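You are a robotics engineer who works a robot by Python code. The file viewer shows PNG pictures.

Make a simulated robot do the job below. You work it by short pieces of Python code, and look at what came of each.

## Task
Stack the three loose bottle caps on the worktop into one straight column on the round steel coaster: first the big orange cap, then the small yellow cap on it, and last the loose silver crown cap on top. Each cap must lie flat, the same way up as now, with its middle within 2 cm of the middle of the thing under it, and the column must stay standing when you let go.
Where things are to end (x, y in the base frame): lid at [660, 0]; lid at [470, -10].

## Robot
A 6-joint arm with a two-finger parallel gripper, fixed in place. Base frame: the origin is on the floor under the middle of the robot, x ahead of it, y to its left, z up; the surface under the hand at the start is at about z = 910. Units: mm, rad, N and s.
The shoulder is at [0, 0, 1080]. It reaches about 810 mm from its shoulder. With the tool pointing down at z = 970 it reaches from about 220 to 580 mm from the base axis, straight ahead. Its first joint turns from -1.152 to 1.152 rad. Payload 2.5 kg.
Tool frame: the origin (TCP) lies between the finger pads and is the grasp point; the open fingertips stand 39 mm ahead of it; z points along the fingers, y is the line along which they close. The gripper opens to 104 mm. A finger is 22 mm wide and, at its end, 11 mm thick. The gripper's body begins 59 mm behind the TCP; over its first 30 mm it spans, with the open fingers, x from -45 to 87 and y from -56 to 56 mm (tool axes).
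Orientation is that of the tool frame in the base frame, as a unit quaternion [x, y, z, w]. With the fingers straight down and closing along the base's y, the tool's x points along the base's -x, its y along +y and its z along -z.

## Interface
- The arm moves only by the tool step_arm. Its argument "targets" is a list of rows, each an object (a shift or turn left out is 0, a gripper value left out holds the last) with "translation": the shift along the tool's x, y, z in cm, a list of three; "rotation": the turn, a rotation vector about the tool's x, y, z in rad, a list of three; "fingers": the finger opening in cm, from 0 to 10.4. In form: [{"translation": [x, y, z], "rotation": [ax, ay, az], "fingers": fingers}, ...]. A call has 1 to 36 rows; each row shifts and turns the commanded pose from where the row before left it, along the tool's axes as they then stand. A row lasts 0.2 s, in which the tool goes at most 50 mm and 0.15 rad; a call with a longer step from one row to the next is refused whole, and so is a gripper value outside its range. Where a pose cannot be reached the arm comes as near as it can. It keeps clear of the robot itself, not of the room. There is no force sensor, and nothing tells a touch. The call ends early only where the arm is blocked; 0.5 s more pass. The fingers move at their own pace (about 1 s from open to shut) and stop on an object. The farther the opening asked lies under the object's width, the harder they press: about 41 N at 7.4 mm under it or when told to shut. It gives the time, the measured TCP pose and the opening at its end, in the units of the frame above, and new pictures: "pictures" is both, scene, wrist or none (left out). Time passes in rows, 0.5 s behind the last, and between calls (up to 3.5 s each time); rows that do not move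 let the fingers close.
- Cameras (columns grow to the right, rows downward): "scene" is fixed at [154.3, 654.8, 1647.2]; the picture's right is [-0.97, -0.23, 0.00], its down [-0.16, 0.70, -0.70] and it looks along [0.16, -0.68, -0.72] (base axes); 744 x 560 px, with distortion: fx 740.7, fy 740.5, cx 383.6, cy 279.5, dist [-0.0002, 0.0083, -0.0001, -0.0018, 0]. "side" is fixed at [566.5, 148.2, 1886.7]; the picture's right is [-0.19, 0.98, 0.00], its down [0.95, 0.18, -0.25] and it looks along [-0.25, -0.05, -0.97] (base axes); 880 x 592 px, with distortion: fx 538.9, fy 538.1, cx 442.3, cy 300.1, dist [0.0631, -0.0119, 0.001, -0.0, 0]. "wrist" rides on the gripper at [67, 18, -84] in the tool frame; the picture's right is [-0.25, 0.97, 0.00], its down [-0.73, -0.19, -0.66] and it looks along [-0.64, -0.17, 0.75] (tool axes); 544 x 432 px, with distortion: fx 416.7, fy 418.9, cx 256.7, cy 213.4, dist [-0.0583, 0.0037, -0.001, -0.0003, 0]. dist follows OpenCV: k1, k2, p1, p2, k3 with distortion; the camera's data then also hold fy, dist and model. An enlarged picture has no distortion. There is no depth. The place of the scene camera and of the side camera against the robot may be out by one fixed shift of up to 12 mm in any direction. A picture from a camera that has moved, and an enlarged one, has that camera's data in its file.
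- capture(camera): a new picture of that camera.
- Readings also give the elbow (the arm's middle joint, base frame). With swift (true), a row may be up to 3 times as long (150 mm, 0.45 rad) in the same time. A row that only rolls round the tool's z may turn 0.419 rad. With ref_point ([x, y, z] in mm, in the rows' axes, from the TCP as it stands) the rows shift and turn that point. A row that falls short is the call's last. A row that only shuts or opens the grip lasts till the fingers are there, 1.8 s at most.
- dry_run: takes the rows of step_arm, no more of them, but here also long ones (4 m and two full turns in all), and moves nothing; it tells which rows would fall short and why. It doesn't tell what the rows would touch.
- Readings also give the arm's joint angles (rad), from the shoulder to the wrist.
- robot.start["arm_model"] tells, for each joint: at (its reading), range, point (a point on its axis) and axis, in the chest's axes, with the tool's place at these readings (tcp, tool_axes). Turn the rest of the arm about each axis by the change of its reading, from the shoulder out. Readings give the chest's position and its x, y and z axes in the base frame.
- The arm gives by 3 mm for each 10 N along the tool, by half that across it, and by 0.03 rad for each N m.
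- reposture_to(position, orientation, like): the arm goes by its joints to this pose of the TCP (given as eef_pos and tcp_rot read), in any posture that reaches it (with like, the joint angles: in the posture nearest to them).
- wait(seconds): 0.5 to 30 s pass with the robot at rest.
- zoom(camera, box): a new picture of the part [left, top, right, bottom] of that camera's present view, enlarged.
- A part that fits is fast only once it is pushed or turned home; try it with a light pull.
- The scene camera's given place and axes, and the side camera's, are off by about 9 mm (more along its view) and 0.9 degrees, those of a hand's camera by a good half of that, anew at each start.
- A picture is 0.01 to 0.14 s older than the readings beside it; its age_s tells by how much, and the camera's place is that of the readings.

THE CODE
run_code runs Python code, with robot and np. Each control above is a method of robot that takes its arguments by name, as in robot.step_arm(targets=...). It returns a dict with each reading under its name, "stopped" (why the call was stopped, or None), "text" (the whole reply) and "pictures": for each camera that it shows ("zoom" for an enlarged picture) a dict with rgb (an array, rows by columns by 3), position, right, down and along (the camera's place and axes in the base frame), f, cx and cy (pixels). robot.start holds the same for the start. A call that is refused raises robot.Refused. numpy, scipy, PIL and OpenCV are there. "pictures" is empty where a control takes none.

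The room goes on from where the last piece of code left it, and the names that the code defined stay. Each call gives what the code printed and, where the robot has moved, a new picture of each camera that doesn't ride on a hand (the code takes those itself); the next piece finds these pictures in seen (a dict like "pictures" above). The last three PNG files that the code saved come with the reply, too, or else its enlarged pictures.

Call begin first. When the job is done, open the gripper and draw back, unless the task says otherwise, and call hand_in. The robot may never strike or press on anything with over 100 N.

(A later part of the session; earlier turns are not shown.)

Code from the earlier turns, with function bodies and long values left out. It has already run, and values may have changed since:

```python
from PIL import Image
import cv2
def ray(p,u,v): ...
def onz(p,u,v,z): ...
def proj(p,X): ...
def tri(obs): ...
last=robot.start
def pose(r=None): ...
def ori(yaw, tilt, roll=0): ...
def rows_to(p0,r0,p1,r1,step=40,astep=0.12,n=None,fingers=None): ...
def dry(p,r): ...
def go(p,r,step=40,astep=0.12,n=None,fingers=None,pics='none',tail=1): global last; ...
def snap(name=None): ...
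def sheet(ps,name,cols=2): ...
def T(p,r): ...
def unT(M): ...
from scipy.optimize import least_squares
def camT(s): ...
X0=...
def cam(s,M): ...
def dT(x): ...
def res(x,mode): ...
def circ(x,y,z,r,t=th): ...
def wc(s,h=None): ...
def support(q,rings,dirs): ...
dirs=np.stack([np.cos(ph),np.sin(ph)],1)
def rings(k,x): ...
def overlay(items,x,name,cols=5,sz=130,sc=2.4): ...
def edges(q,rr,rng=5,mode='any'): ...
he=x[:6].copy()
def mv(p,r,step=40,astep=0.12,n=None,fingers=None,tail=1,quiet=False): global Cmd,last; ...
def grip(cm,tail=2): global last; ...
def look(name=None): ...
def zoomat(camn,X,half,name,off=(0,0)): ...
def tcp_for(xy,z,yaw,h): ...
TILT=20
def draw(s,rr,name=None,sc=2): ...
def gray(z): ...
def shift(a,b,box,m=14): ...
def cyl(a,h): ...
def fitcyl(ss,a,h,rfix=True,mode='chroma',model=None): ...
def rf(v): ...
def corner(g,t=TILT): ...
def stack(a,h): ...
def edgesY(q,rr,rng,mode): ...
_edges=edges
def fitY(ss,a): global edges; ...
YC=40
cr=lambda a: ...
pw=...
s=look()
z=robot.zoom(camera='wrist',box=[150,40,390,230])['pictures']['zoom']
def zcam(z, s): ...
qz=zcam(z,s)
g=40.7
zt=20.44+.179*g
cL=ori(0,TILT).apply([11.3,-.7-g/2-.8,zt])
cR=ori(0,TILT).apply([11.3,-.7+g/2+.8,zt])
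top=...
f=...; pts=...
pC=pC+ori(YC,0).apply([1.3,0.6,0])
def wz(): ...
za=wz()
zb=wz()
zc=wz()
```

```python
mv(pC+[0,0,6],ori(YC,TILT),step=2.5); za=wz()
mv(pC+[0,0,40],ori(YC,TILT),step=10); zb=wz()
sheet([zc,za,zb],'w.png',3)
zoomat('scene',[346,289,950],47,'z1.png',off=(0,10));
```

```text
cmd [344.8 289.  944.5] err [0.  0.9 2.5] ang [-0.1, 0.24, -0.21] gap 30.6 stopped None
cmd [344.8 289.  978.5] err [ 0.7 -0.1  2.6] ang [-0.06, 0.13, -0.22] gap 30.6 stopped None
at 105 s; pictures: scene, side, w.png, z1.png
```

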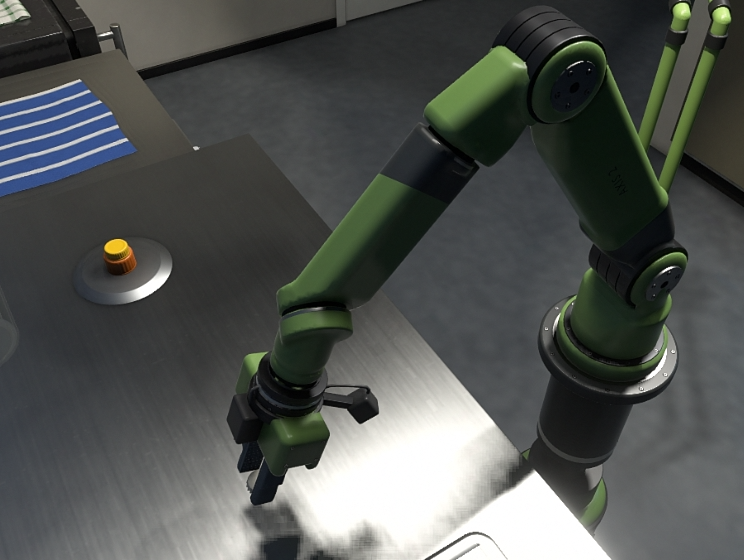

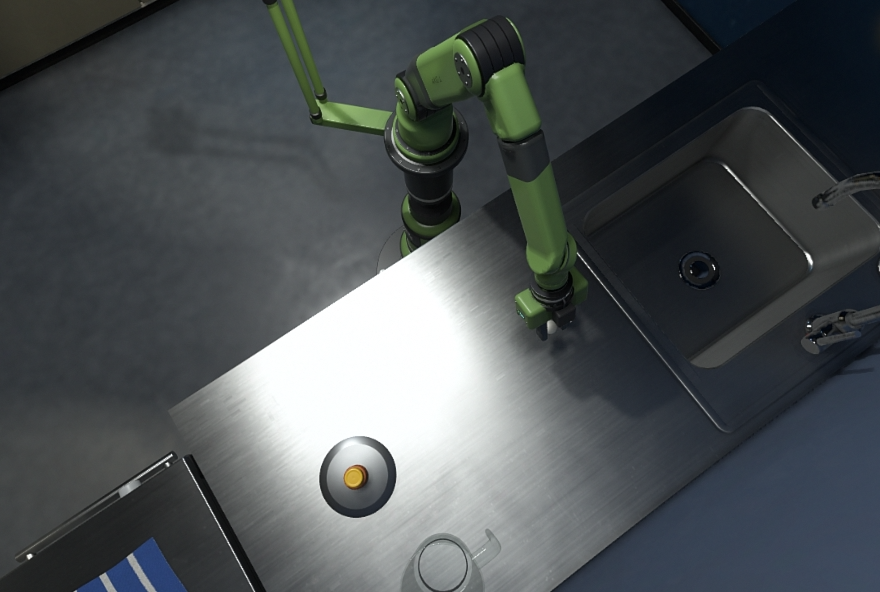

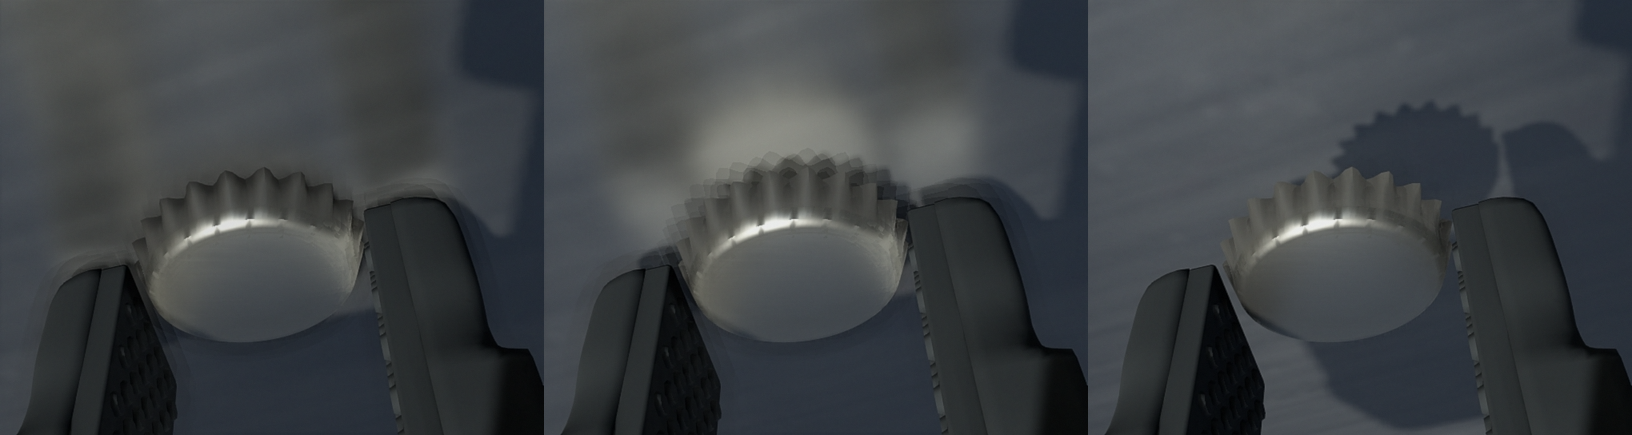

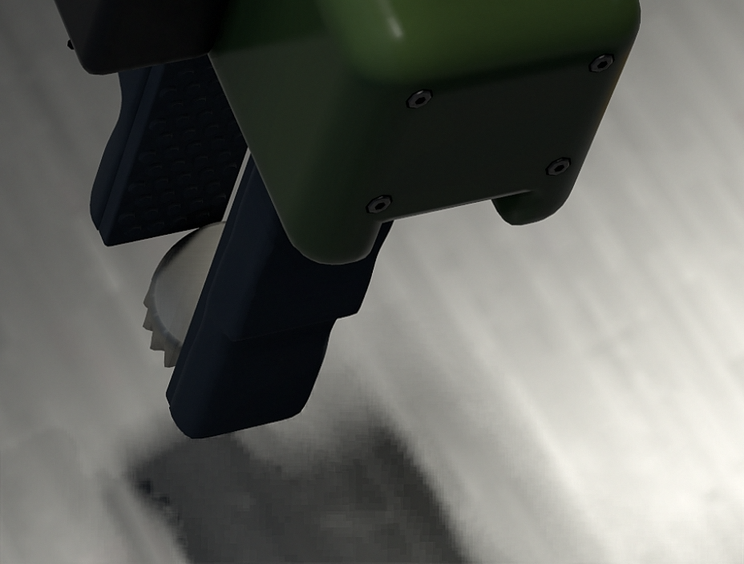

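```python
pQ=np.array([659.3,3.7,982.5])
mv([450,170,1015],ori(20,TILT),step=22,astep=0.06)
mv([600,4,1008],ori(0,TILT),step=22,astep=0.06)
za=wz()
print(dry(pQ+[0,0,13],ori(0,TILT)))
mv(pQ+[-18,0,17],ori(0,TILT),step=12)
mv(pQ+[0,0,11],ori(0,TILT),step=6,tail=2)
s=look(); zb=wz(); print(last['joint angles'])
sheet([za,zb,s],'w.png',3) if za['rgb'].shape==s['rgb'].shape else sheet([za['rgb'][:432],zb['rgb'][:432],draw(s,cyl([658,1.2,954.7,15.8],12.5),sc=1)],'w.png',3)
zoomat('scene',[657,3,950],47,'z1.png',off=(0,-5));
```

```text
cmd [ 450.  170. 1015.] err [0.3 0.1 1.9] ang [-0.26, -0.04, 0.06] gap 30.6 stopped None
cmd [ 600.    4. 1008.] err [ 1.2 -1.5  2.9] ang [0.02, 0.19, -0.11] gap 30.6 stopped None
every row is in reach
cmd [641.3   3.7 999.5] err [-0.7 -0.7  1.3] ang [0.02, 0.08, -0.11] gap 30.6 stopped None
cmd [659.3   3.7 993.5] err [ 0.  -1.4  0.7] ang [-0.09, 0.19, -0.13] gap 30.6 stopped None
cam-tcp [659.1   1.2 995.1] minus cmd [-0.2 -2.5  1.6] [-0.03, 0.27, 0.03]
[-0.003, 1.204, 0.0, 0.401, -0.403, 1.408, -0.398]
at 113 s; pictures: scene, side, w.png, z1.png
```

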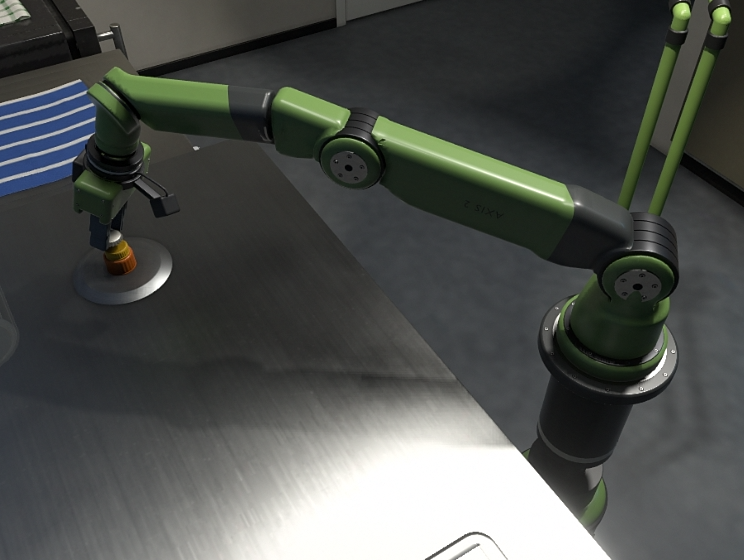

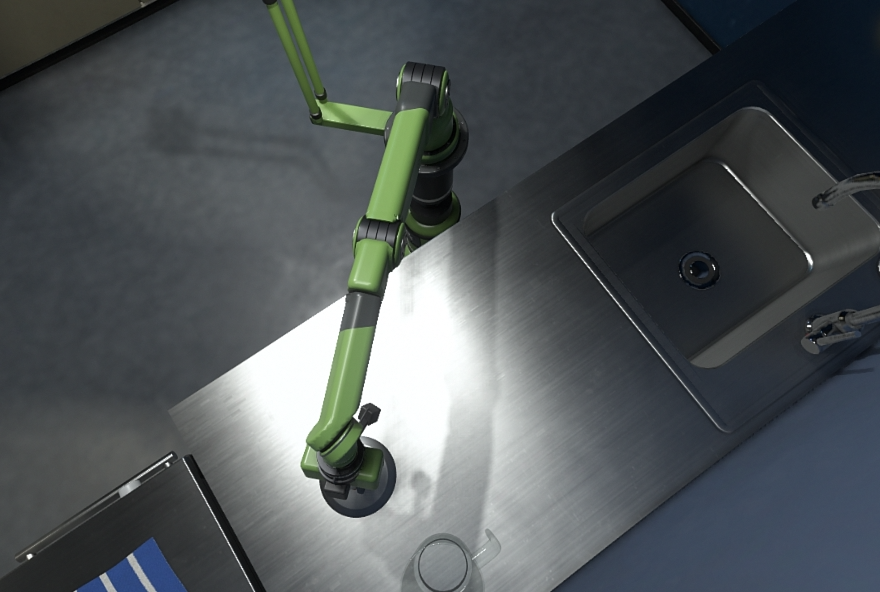

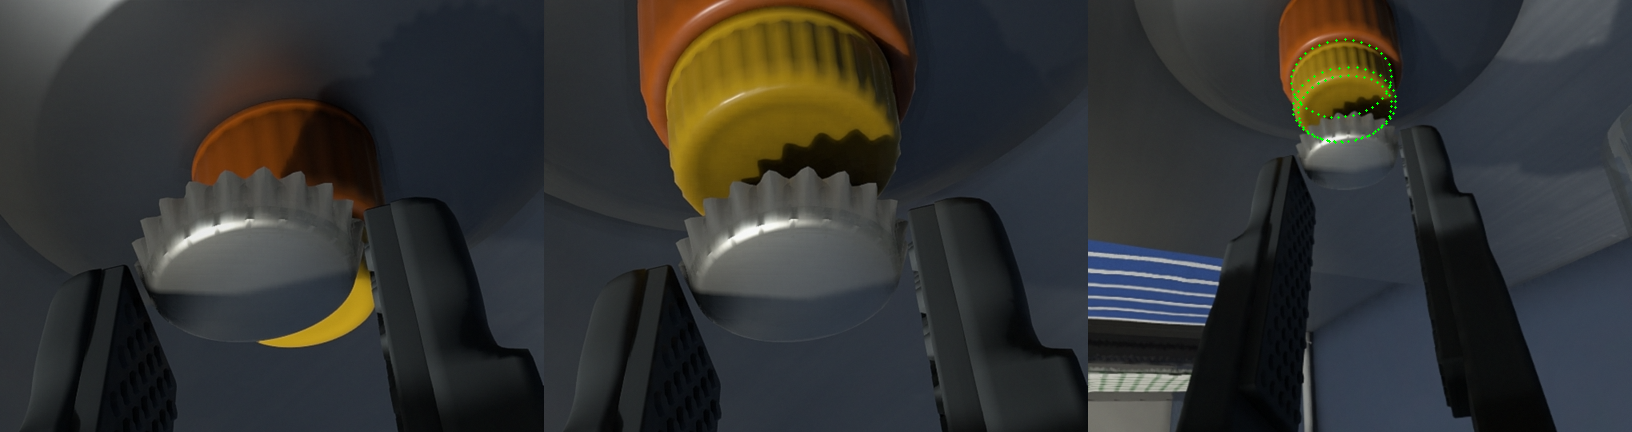

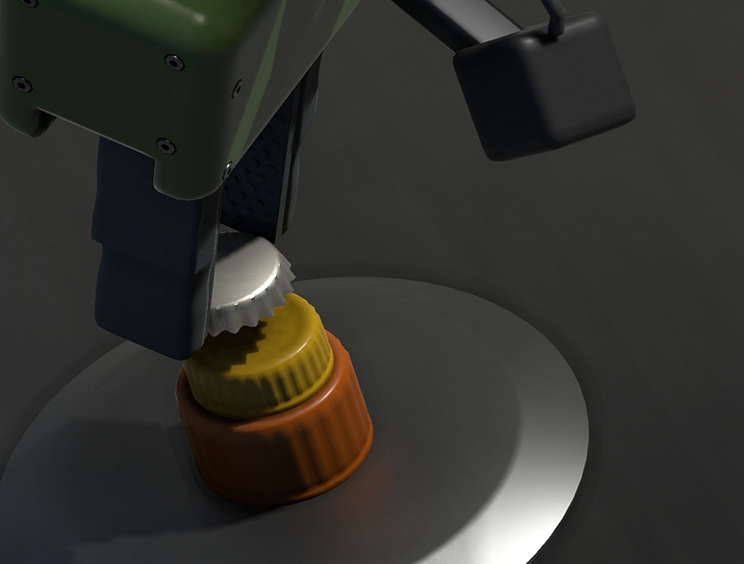

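```python
def relfit(z,guess,show=None):
    q=zcam(z,None)
    im=z['rgb'].astype(float); g=np.clip(im[...,1]-im[...,2],0,255)/np.maximum(im[...,0],25)*200
    q2=dict(q); q2['rgb']=np.stack([g,g*0,g*0],2)
    a=np.array(guess,float)
    mod=lambda a:[(a[0],a[1],a[2]-12.5,16.0),(a[0],a[1],a[2]-2,15.7),(a[0],a[1],a[2],14)]
    for it in range(4):
        e=_edges(q2,mod(a),12 if it<2 else 5,'chroma'); e=e[dirs[e[:,0].astype(int),1]<0.15]
        f=least_squares(lambda b:np.r_[support(q,mod(b),dirs[e[:,0].astype(int)])[0]-e[:,1],(b[2]-guess[2])*2],a,loss='soft_l1',f_scale=1); a=f.x
    im=cv2.resize(z['rgb'],None,fx=2,fy=2,interpolation=cv2.INTER_CUBIC)
    for r in mod(a)+[(crown[0],crown[1],crown[2],15)]:
        for p in proj(q,circ(*r))[::2]:
            p=(p+.5)*2-.5; cv2.circle(im,(int(round(p[0])),int(round(p[1]))),1,(0,255,0),-1)
    if show: Image.fromarray(im).save(show)
    return a
qz=zcam(zb,None)
teeth=[(264,167),(227,171),(301,172),(191,182),(332,183),(161,199),(354,200),(141,219),(133,244)]
best=[]
for zz in (-27,-28,-29):
    pts=np.array([onz(qz,u,v,zz) for u,v in teeth]); f=least_squares(lambda c:np.hypot(pts[:,0]-c[0],pts[:,1]-c[1])-c[2],[0,0,15]); print(zz,f.x)
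    if zz==-28: crown=np.r_[f.x[:2],zz]
print('yellow rel',relfit(zb,[0,0,-39.5],'w.png'),'crown',crown)
```

```text
-27 [-0.4 -0.2 14.9]
-28 [ 0.9 -0.4 15.1]
-29 [ 2.1 -0.6 15.3]
yellow rel [  0.2  -0.1 -41.5] crown [  0.9  -0.4 -28. ]
at 113 s; pictures: w.png
```

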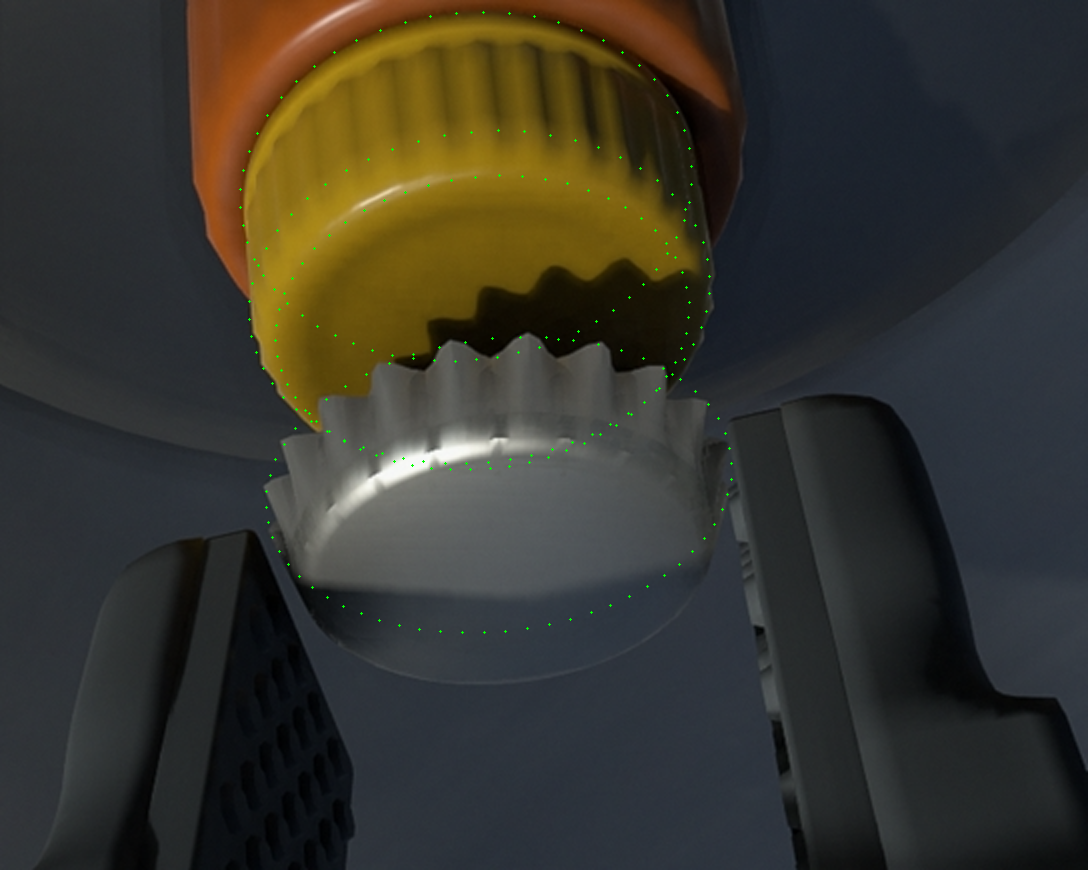

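```python
pQ=pQ+[-0.7,0.3,0]
mv(pQ+[0,0,2.5],ori(0,TILT),step=3,tail=2)
s=look(); zb=wz()
print('yellow rel',relfit(zb,[0,0,-31.5],'w.png'),'crown',crown)
zoomat('scene',[657,3,950],47,'z1.png',off=(0,-5));
```

```text
cmd [658.6   4.  985. ] err [ 0.7 -0.5  2.2] ang [0.02, 0.19, -0.11] gap 30.6 stopped None
cam-tcp [658.6   3.1 986.8] minus cmd [ 0.  -0.9  1.8] [0.08, 0.13, -0.1]
yellow rel [  0.6  -1.5 -33.5] crown [  0.9  -0.4 -28. ]
at 114 s; pictures: scene, side, w.png, z1.png
```

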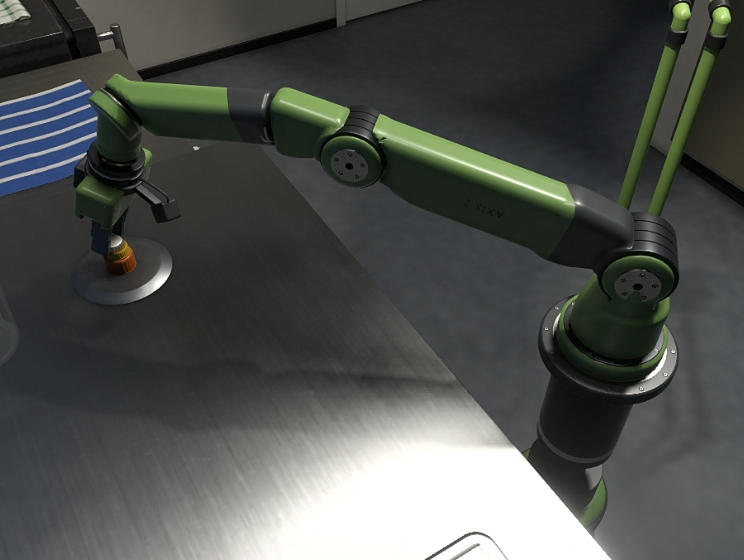

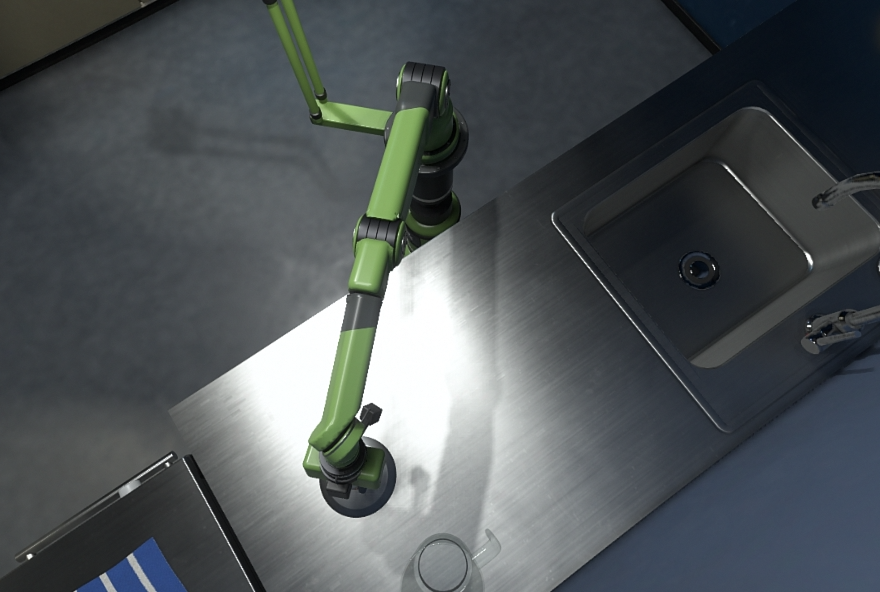

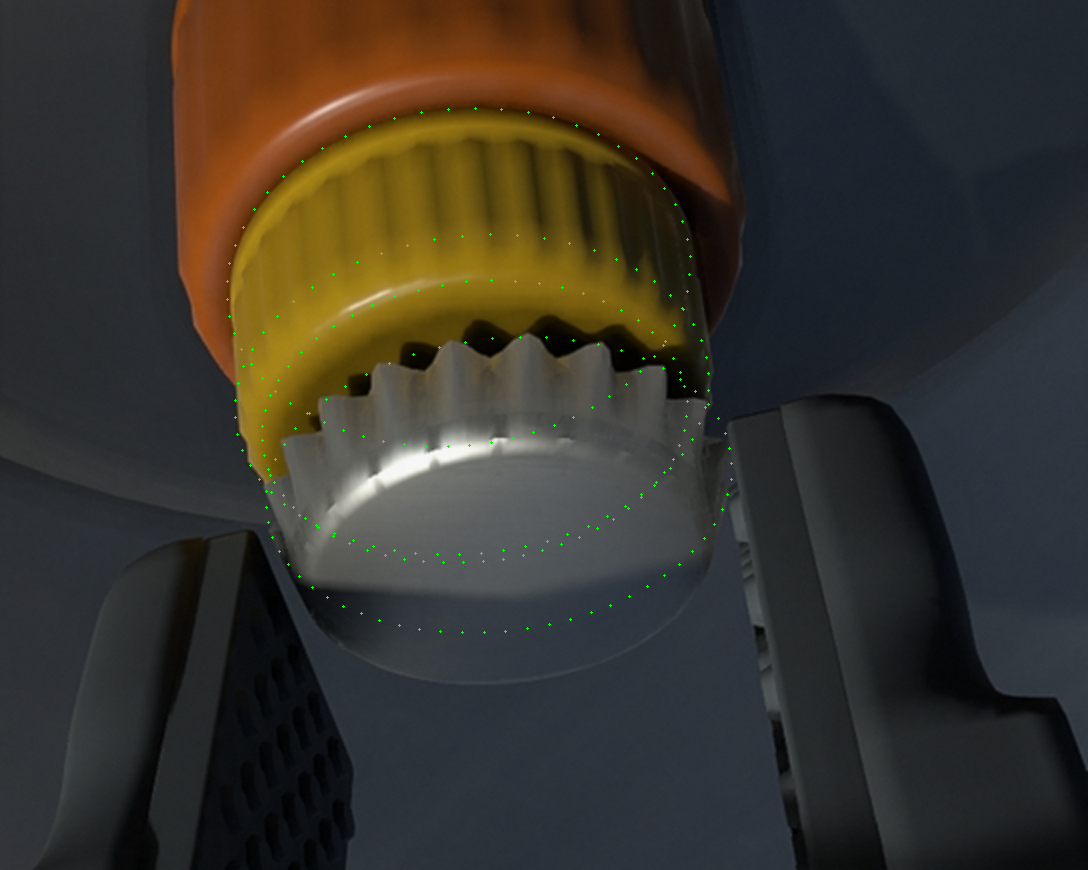

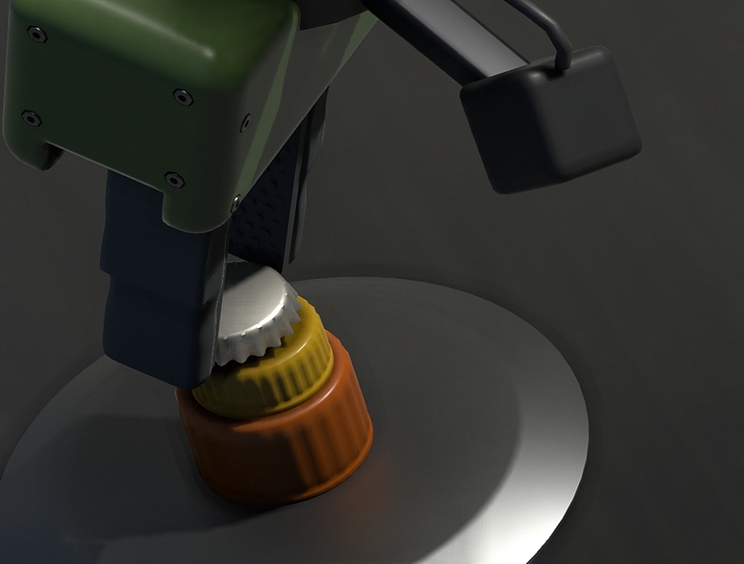

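```python
pQ=pQ+[-0.6,-0.9,0]
mv(pQ+[0,0,0.5],ori(0,TILT),tail=2)
zb=wz(); pw=gray(zb)
print('yellow rel',relfit(zb,[0,0,-30.5]),'crown',crown)
for dz in (-0.8,-2.0):
    mv(pQ+[0,0,dz],ori(0,TILT),quiet=True,tail=2)
    zb=wz(); gw=gray(zb)
    sh=shift(pw,gw,(130,30,340,120),18)
    print(dz,last['eef_pos'],'held',shift(pw,gw,(170,190,330,260),8),'stack',sh,relfit(zb,[0,0,-30+0.5-dz],'w.png')); pw=gw
    if abs(sh[1])<1: break
zoomat('scene',[657,3,950],47,'z1.png',off=(0,-5));
```

```text
cmd [658.    3.1 983. ] err [-0.2 -2.1  2.8] ang [0.02, 0.08, -0.11] gap 30.6 stopped None
yellow rel [  2.3   0.2 -31.8] crown [  0.9  -0.4 -28. ]
-0.8 [657.7, 2.7, 982.9] held [0.05, 0.08] stack [-1.34, 3.59] [  2.5   0.1 -31.3]
-2.0 [657.6, 2.9, 982.9] held [0.06, 0.04] stack [0.09, 0.22] [  2.6   0.  -31.3]
at 116 s; pictures: scene, side, w.png, z1.png
```

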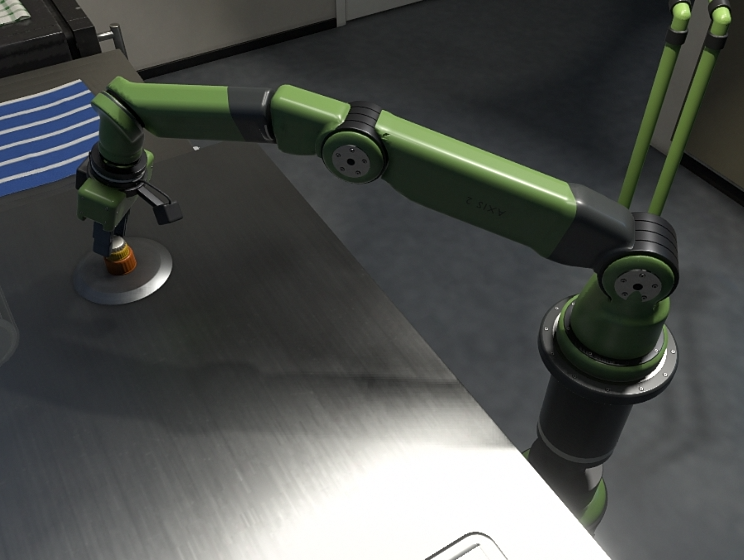

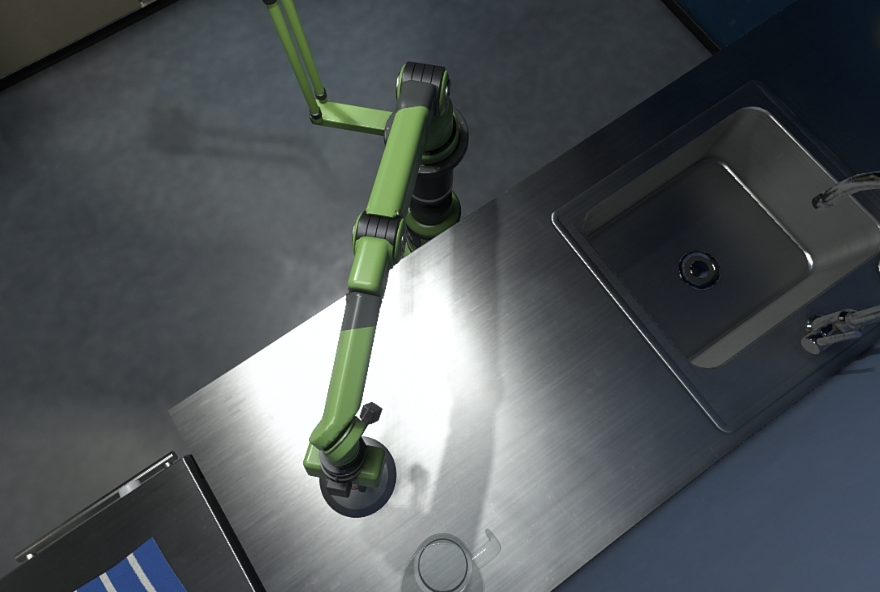

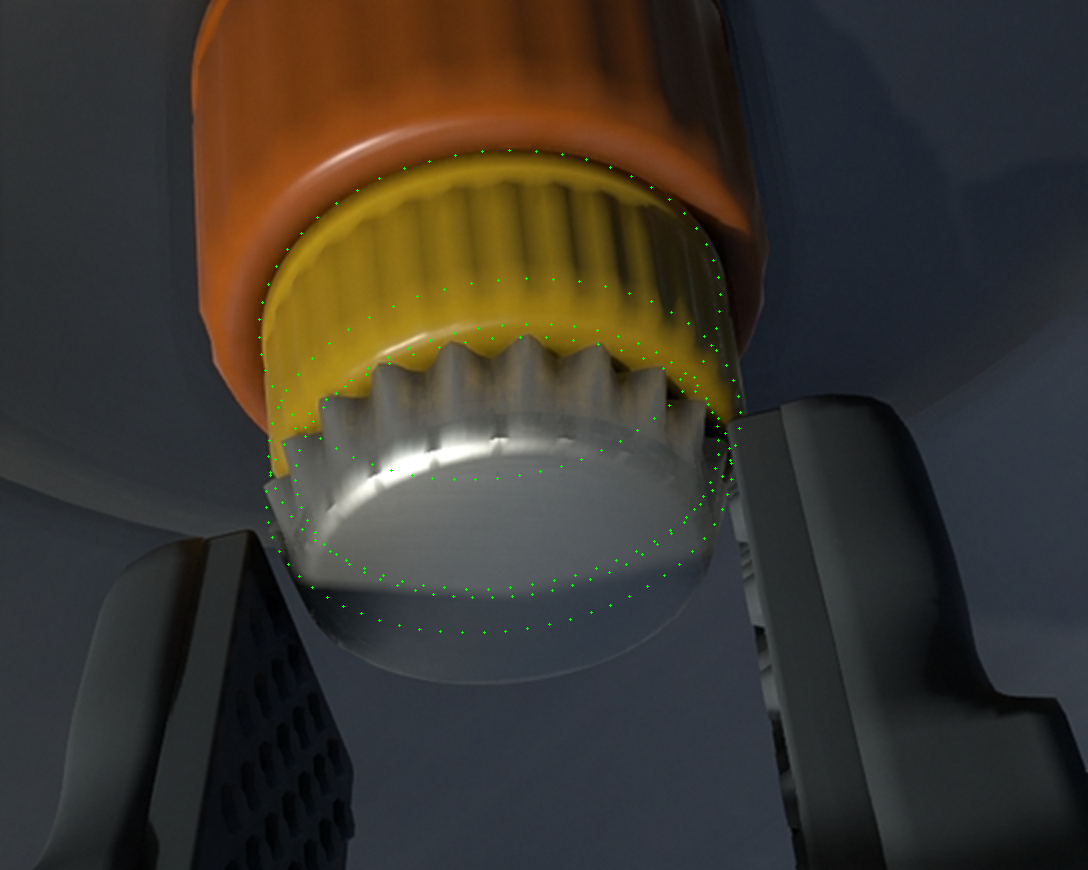

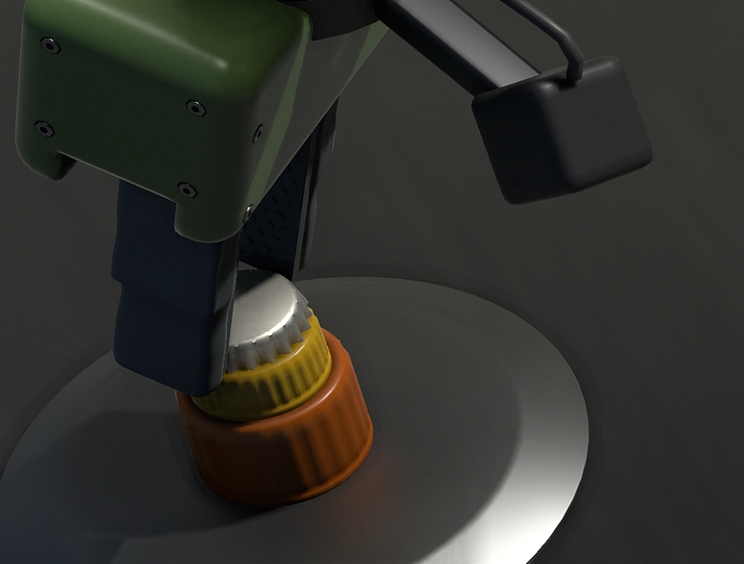

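```python
mv(pQ+[0,0,2.5],ori(0,TILT),n=2,tail=2)
pQ=pQ+[-1.7,0.3,0]
mv(pQ+[0,0,2.5],ori(0,TILT),tail=2)
zb=wz(); pw=gray(zb); print(relfit(zb,[0,0,-31]))
for dz in (1,-0.2,-1.4):
    mv(pQ+[0,0,dz],ori(0,TILT),quiet=True,tail=2)
    zb=wz(); gw=gray(zb)
    sh=shift(pw,gw,(130,30,340,120),18)
    print(dz,last['eef_pos'],'held',shift(pw,gw,(170,190,330,260),8),'stack',sh,relfit(zb,[0,0,-29],'w.png')); pw=gw
    if abs(sh[1])<1 and dz<0: break
zoomat('scene',[657,3,950],47,'z1.png',off=(0,-5));
```

```text
cmd [658.    3.1 985. ] err [-0.9 -0.6  1.5] ang [0.11, 0.19, 0.02] gap 30.6 stopped None
cmd [656.3   3.4 985. ] err [ 0.1 -1.6  0.9] ang [0.11, 0.08, 0.02] gap 30.6 stopped None
[  3.2   1.1 -33.1]
1 [656.2, 1.5, 984.7] held [-0.01, 0.09] stack [0.83, 6.04] [  3.7   1.  -32.6]
-0.2 [656.0, 2.4, 984.1] held [-0.02, 0.09] stack [0.37, 6.84] [ -1.3   1.1 -26. ]
-1.4 [656.0, 2.4, 984.0] held [0.01, 0.02] stack [-0.03, -0.18] [  3.4   1.1 -31. ]
at 120 s; pictures: scene, side, w.png, z1.png
```

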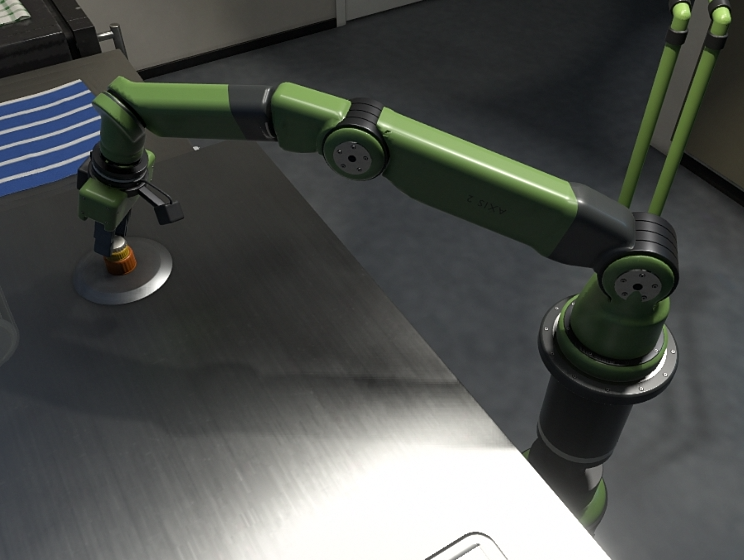

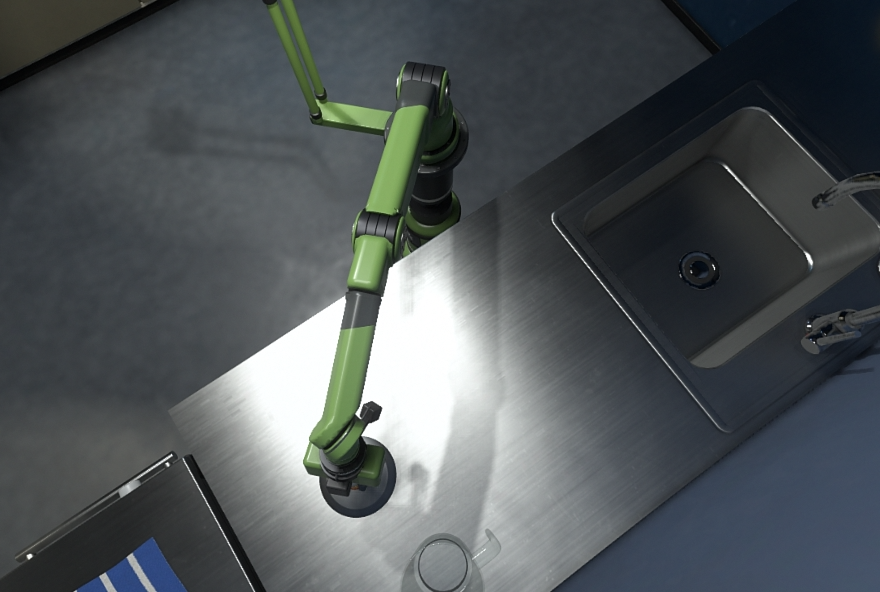

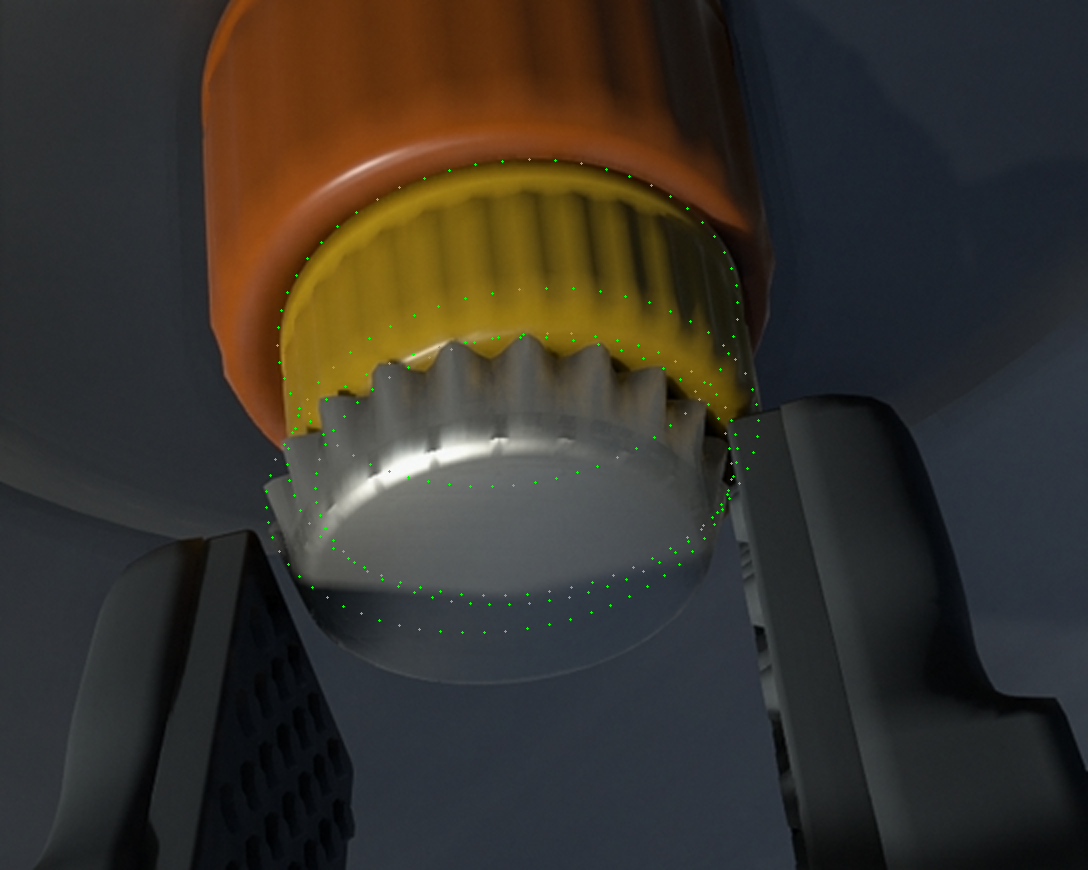

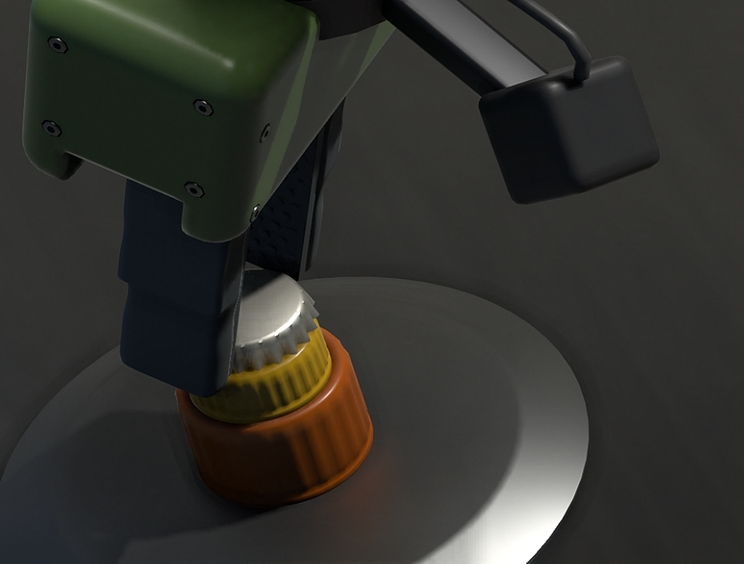

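```python
mv(pQ+[0,0,0.5],ori(0,TILT),n=2,tail=2)
mv(pQ+[0,0,4],ori(0,TILT),n=3,tail=2)
zb=wz(); print(relfit(zb,[0,0,-33]))
pQ=pQ+[0,1.4,0]
mv(pQ+[0,0,4],ori(0,TILT),tail=2)
zb=wz(); print(relfit(zb,[0,0,-33]))
mv(pQ+[0,0,1],ori(0,TILT),n=3,tail=2)
zb=wz(); print(relfit(zb,[0,0,-30],'w.png'))
zoomat('scene',[657,3,950],47,'z1.png',off=(0,-5));
```

```text
cmd [656.3   3.4 983. ] err [-0.3 -1.   1. ] ang [0.11, 0.19, 0.02] gap 30.6 stopped None
cmd [656.3   3.4 986.5] err [-0.7 -1.2  1.9] ang [0.11, 0.08, 0.02] gap 30.6 stopped None
[  3.6   0.2 -35.3]
cmd [656.3   4.8 986.5] err [-0.5 -0.4  2. ] ang [0.02, 0.08, -0.11] gap 30.6 stopped None
[  3.6  -1.2 -35.6]
cmd [656.3   4.8 983.5] err [-0.8 -0.6  1.1] ang [0.11, 0.19, 0.02] gap 30.6 stopped None
[  3.9  -1.3 -32.1]
at 124 s; pictures: scene, side, w.png, z1.png
```

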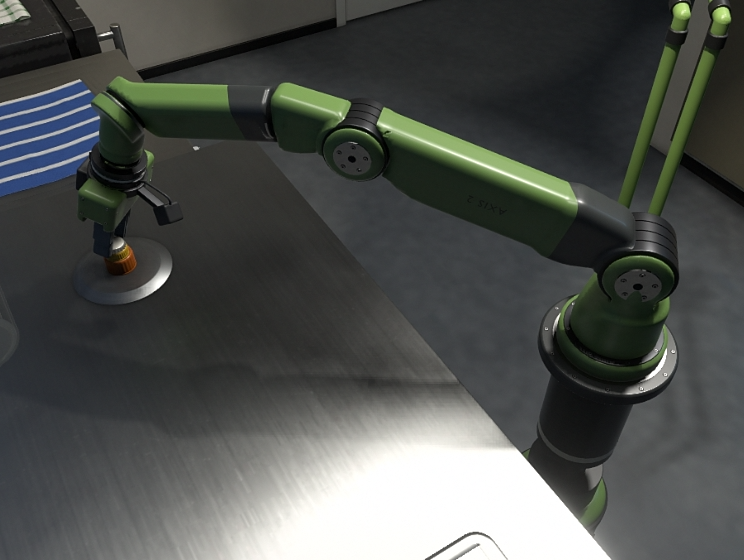

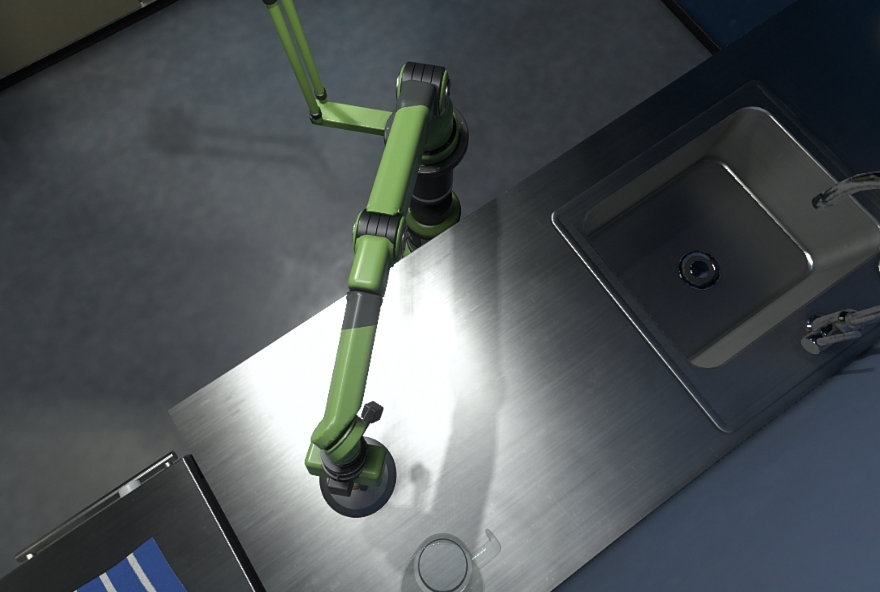

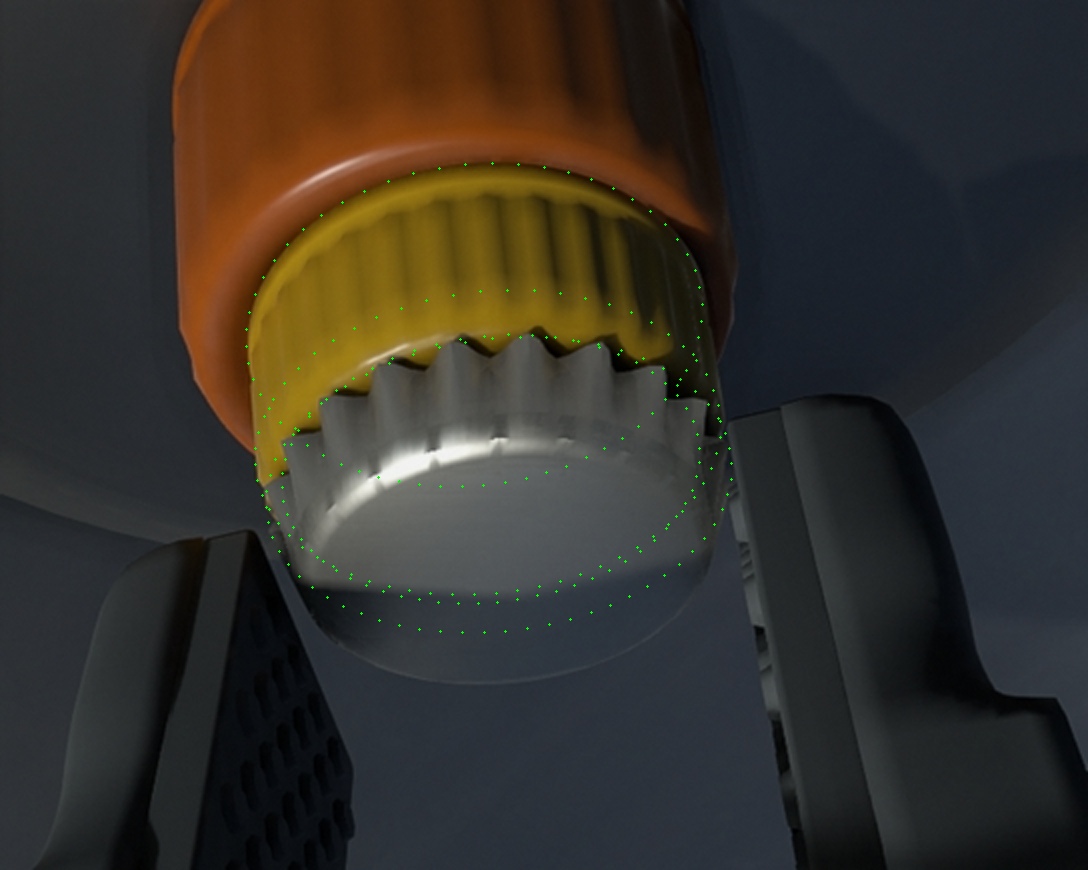

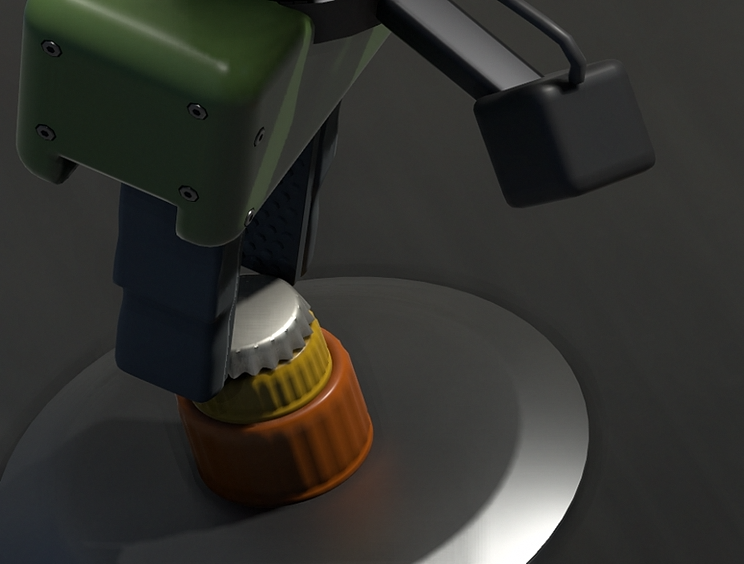

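```python
pQ=pQ+[0,-0.5,0]
mv(pQ+[0,0,0.2],ori(0,TILT),tail=2)
za=wz(); print(relfit(za,[0,0,-30]))
grip(3.5,2); zb=wz()
grip(4.0,2); zc=wz()
sheet([za,zb,zc],'w.png',3)
zoomat('scene',[657,3,950],47,'z1.png',off=(0,-5));
```

```text
cmd [656.3   4.3 982.7] err [-0.4 -0.2  2.5] ang [0.11, 0.08, 0.02] gap 30.6 stopped None
[  3.3  -0.2 -31.8]
gap 35.3 pos [655.9, 4.1, 985.2] None
gap 40.3 pos [655.9, 4.1, 985.2] None
at 126 s; pictures: scene, side, w.png, z1.png
```

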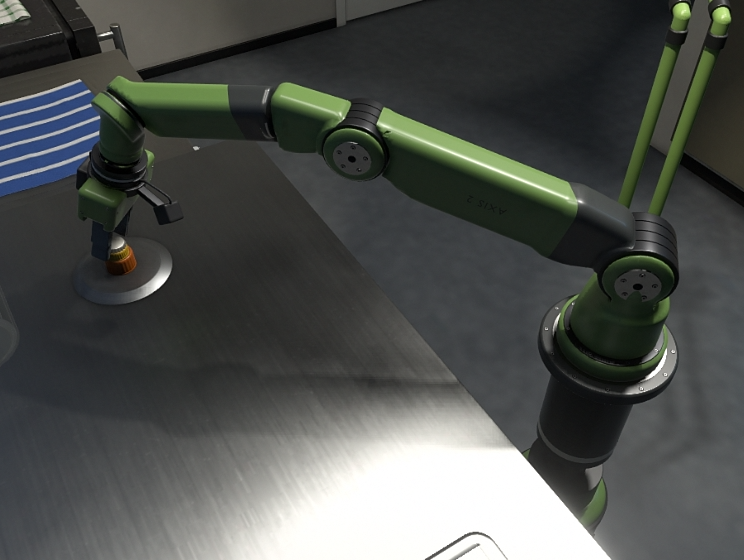

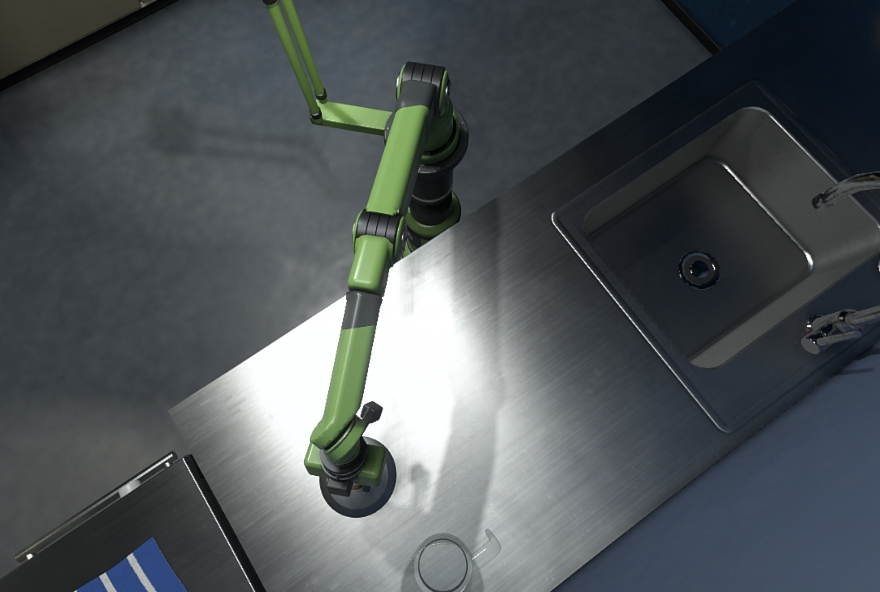

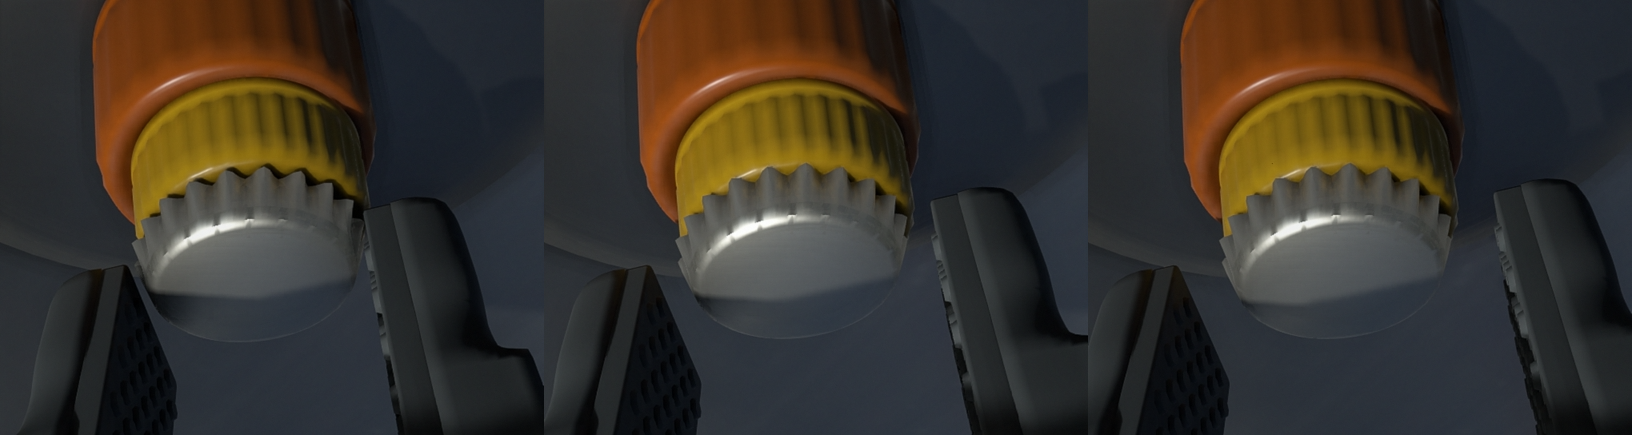

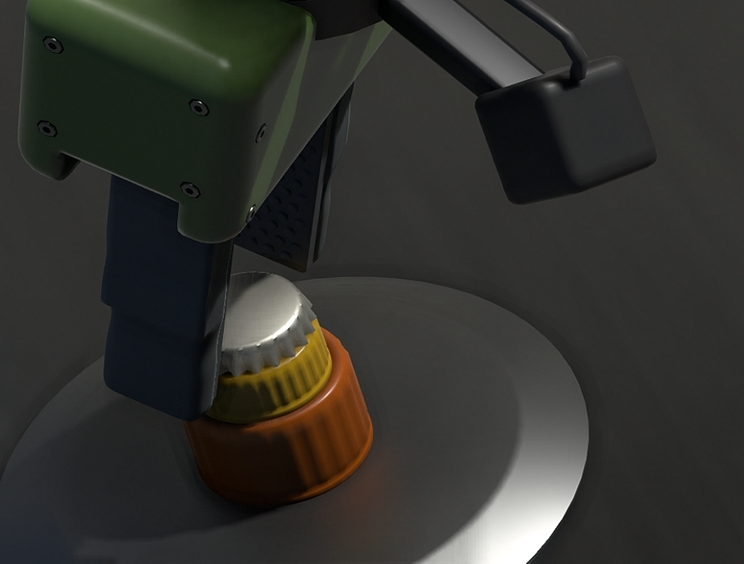

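```python
grip(5.2,2)
mv(pQ+[-5,0,14],ori(0,TILT),step=5)
mv(pQ+[-40,0,30],ori(0,TILT),step=12)
mv([540,0,1020],ori(0,20),step=25)
grip(10.4,2)
mv([520,0,985],ori(0,35),step=20,astep=0.07)
s=look()
u,v=proj(wc(s),[657,2,940])[0]
z=robot.zoom(camera='wrist',box=[int(u-68),int(v-54),int(u+68),int(v+54)])['pictures']['zoom']; Image.fromarray(z['rgb']).resize((1088,864),Image.BICUBIC).save('w.png')
mv([430,0,1120],ori(0,10),step=30,astep=0.09)
last=robot.wait(seconds=5)
zoomat('scene',[657,3,940],47,'z1.png',off=(0,-5));
zoomat('side',[657,3,925],50,'z2.png',off=(0,0));
```

```text
gap 52.4 pos [655.9, 4.1, 985.2] None
cmd [651.3   4.3 996.5] err [-0.6 -0.7  3.4] ang [0.11, 0.08, 0.02] gap 52.4 stopped None
cmd [ 616.3    4.3 1012.5] err [-0.5 -0.3  1.8] ang [0.11, 0.08, 0.02] gap 52.4 stopped None
cmd [ 540.    0. 1020.] err [-1.7  0.8  2.6] ang [0.11, 0.08, 0.02] gap 52.4 stopped None
gap 103.9 pos [538.4, 0.7, 1022.3] None
cmd [520.   0. 985.] err [-2.   1.1  2.3] ang [-0.11, 0.09, -0.03] gap 103.9 stopped None
cam-tcp [519.4  -0.8 988. ] minus cmd [-0.6 -0.8  3. ] [-0.17, 0.06, -0.07]
cmd [ 430.    0. 1120.] err [-0.3  0.6  1.6] ang [0.24, 0.13, -0.09] gap 103.9 stopped None
at 140 s; pictures: scene, side, w.png, z1.png, z2.png
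```

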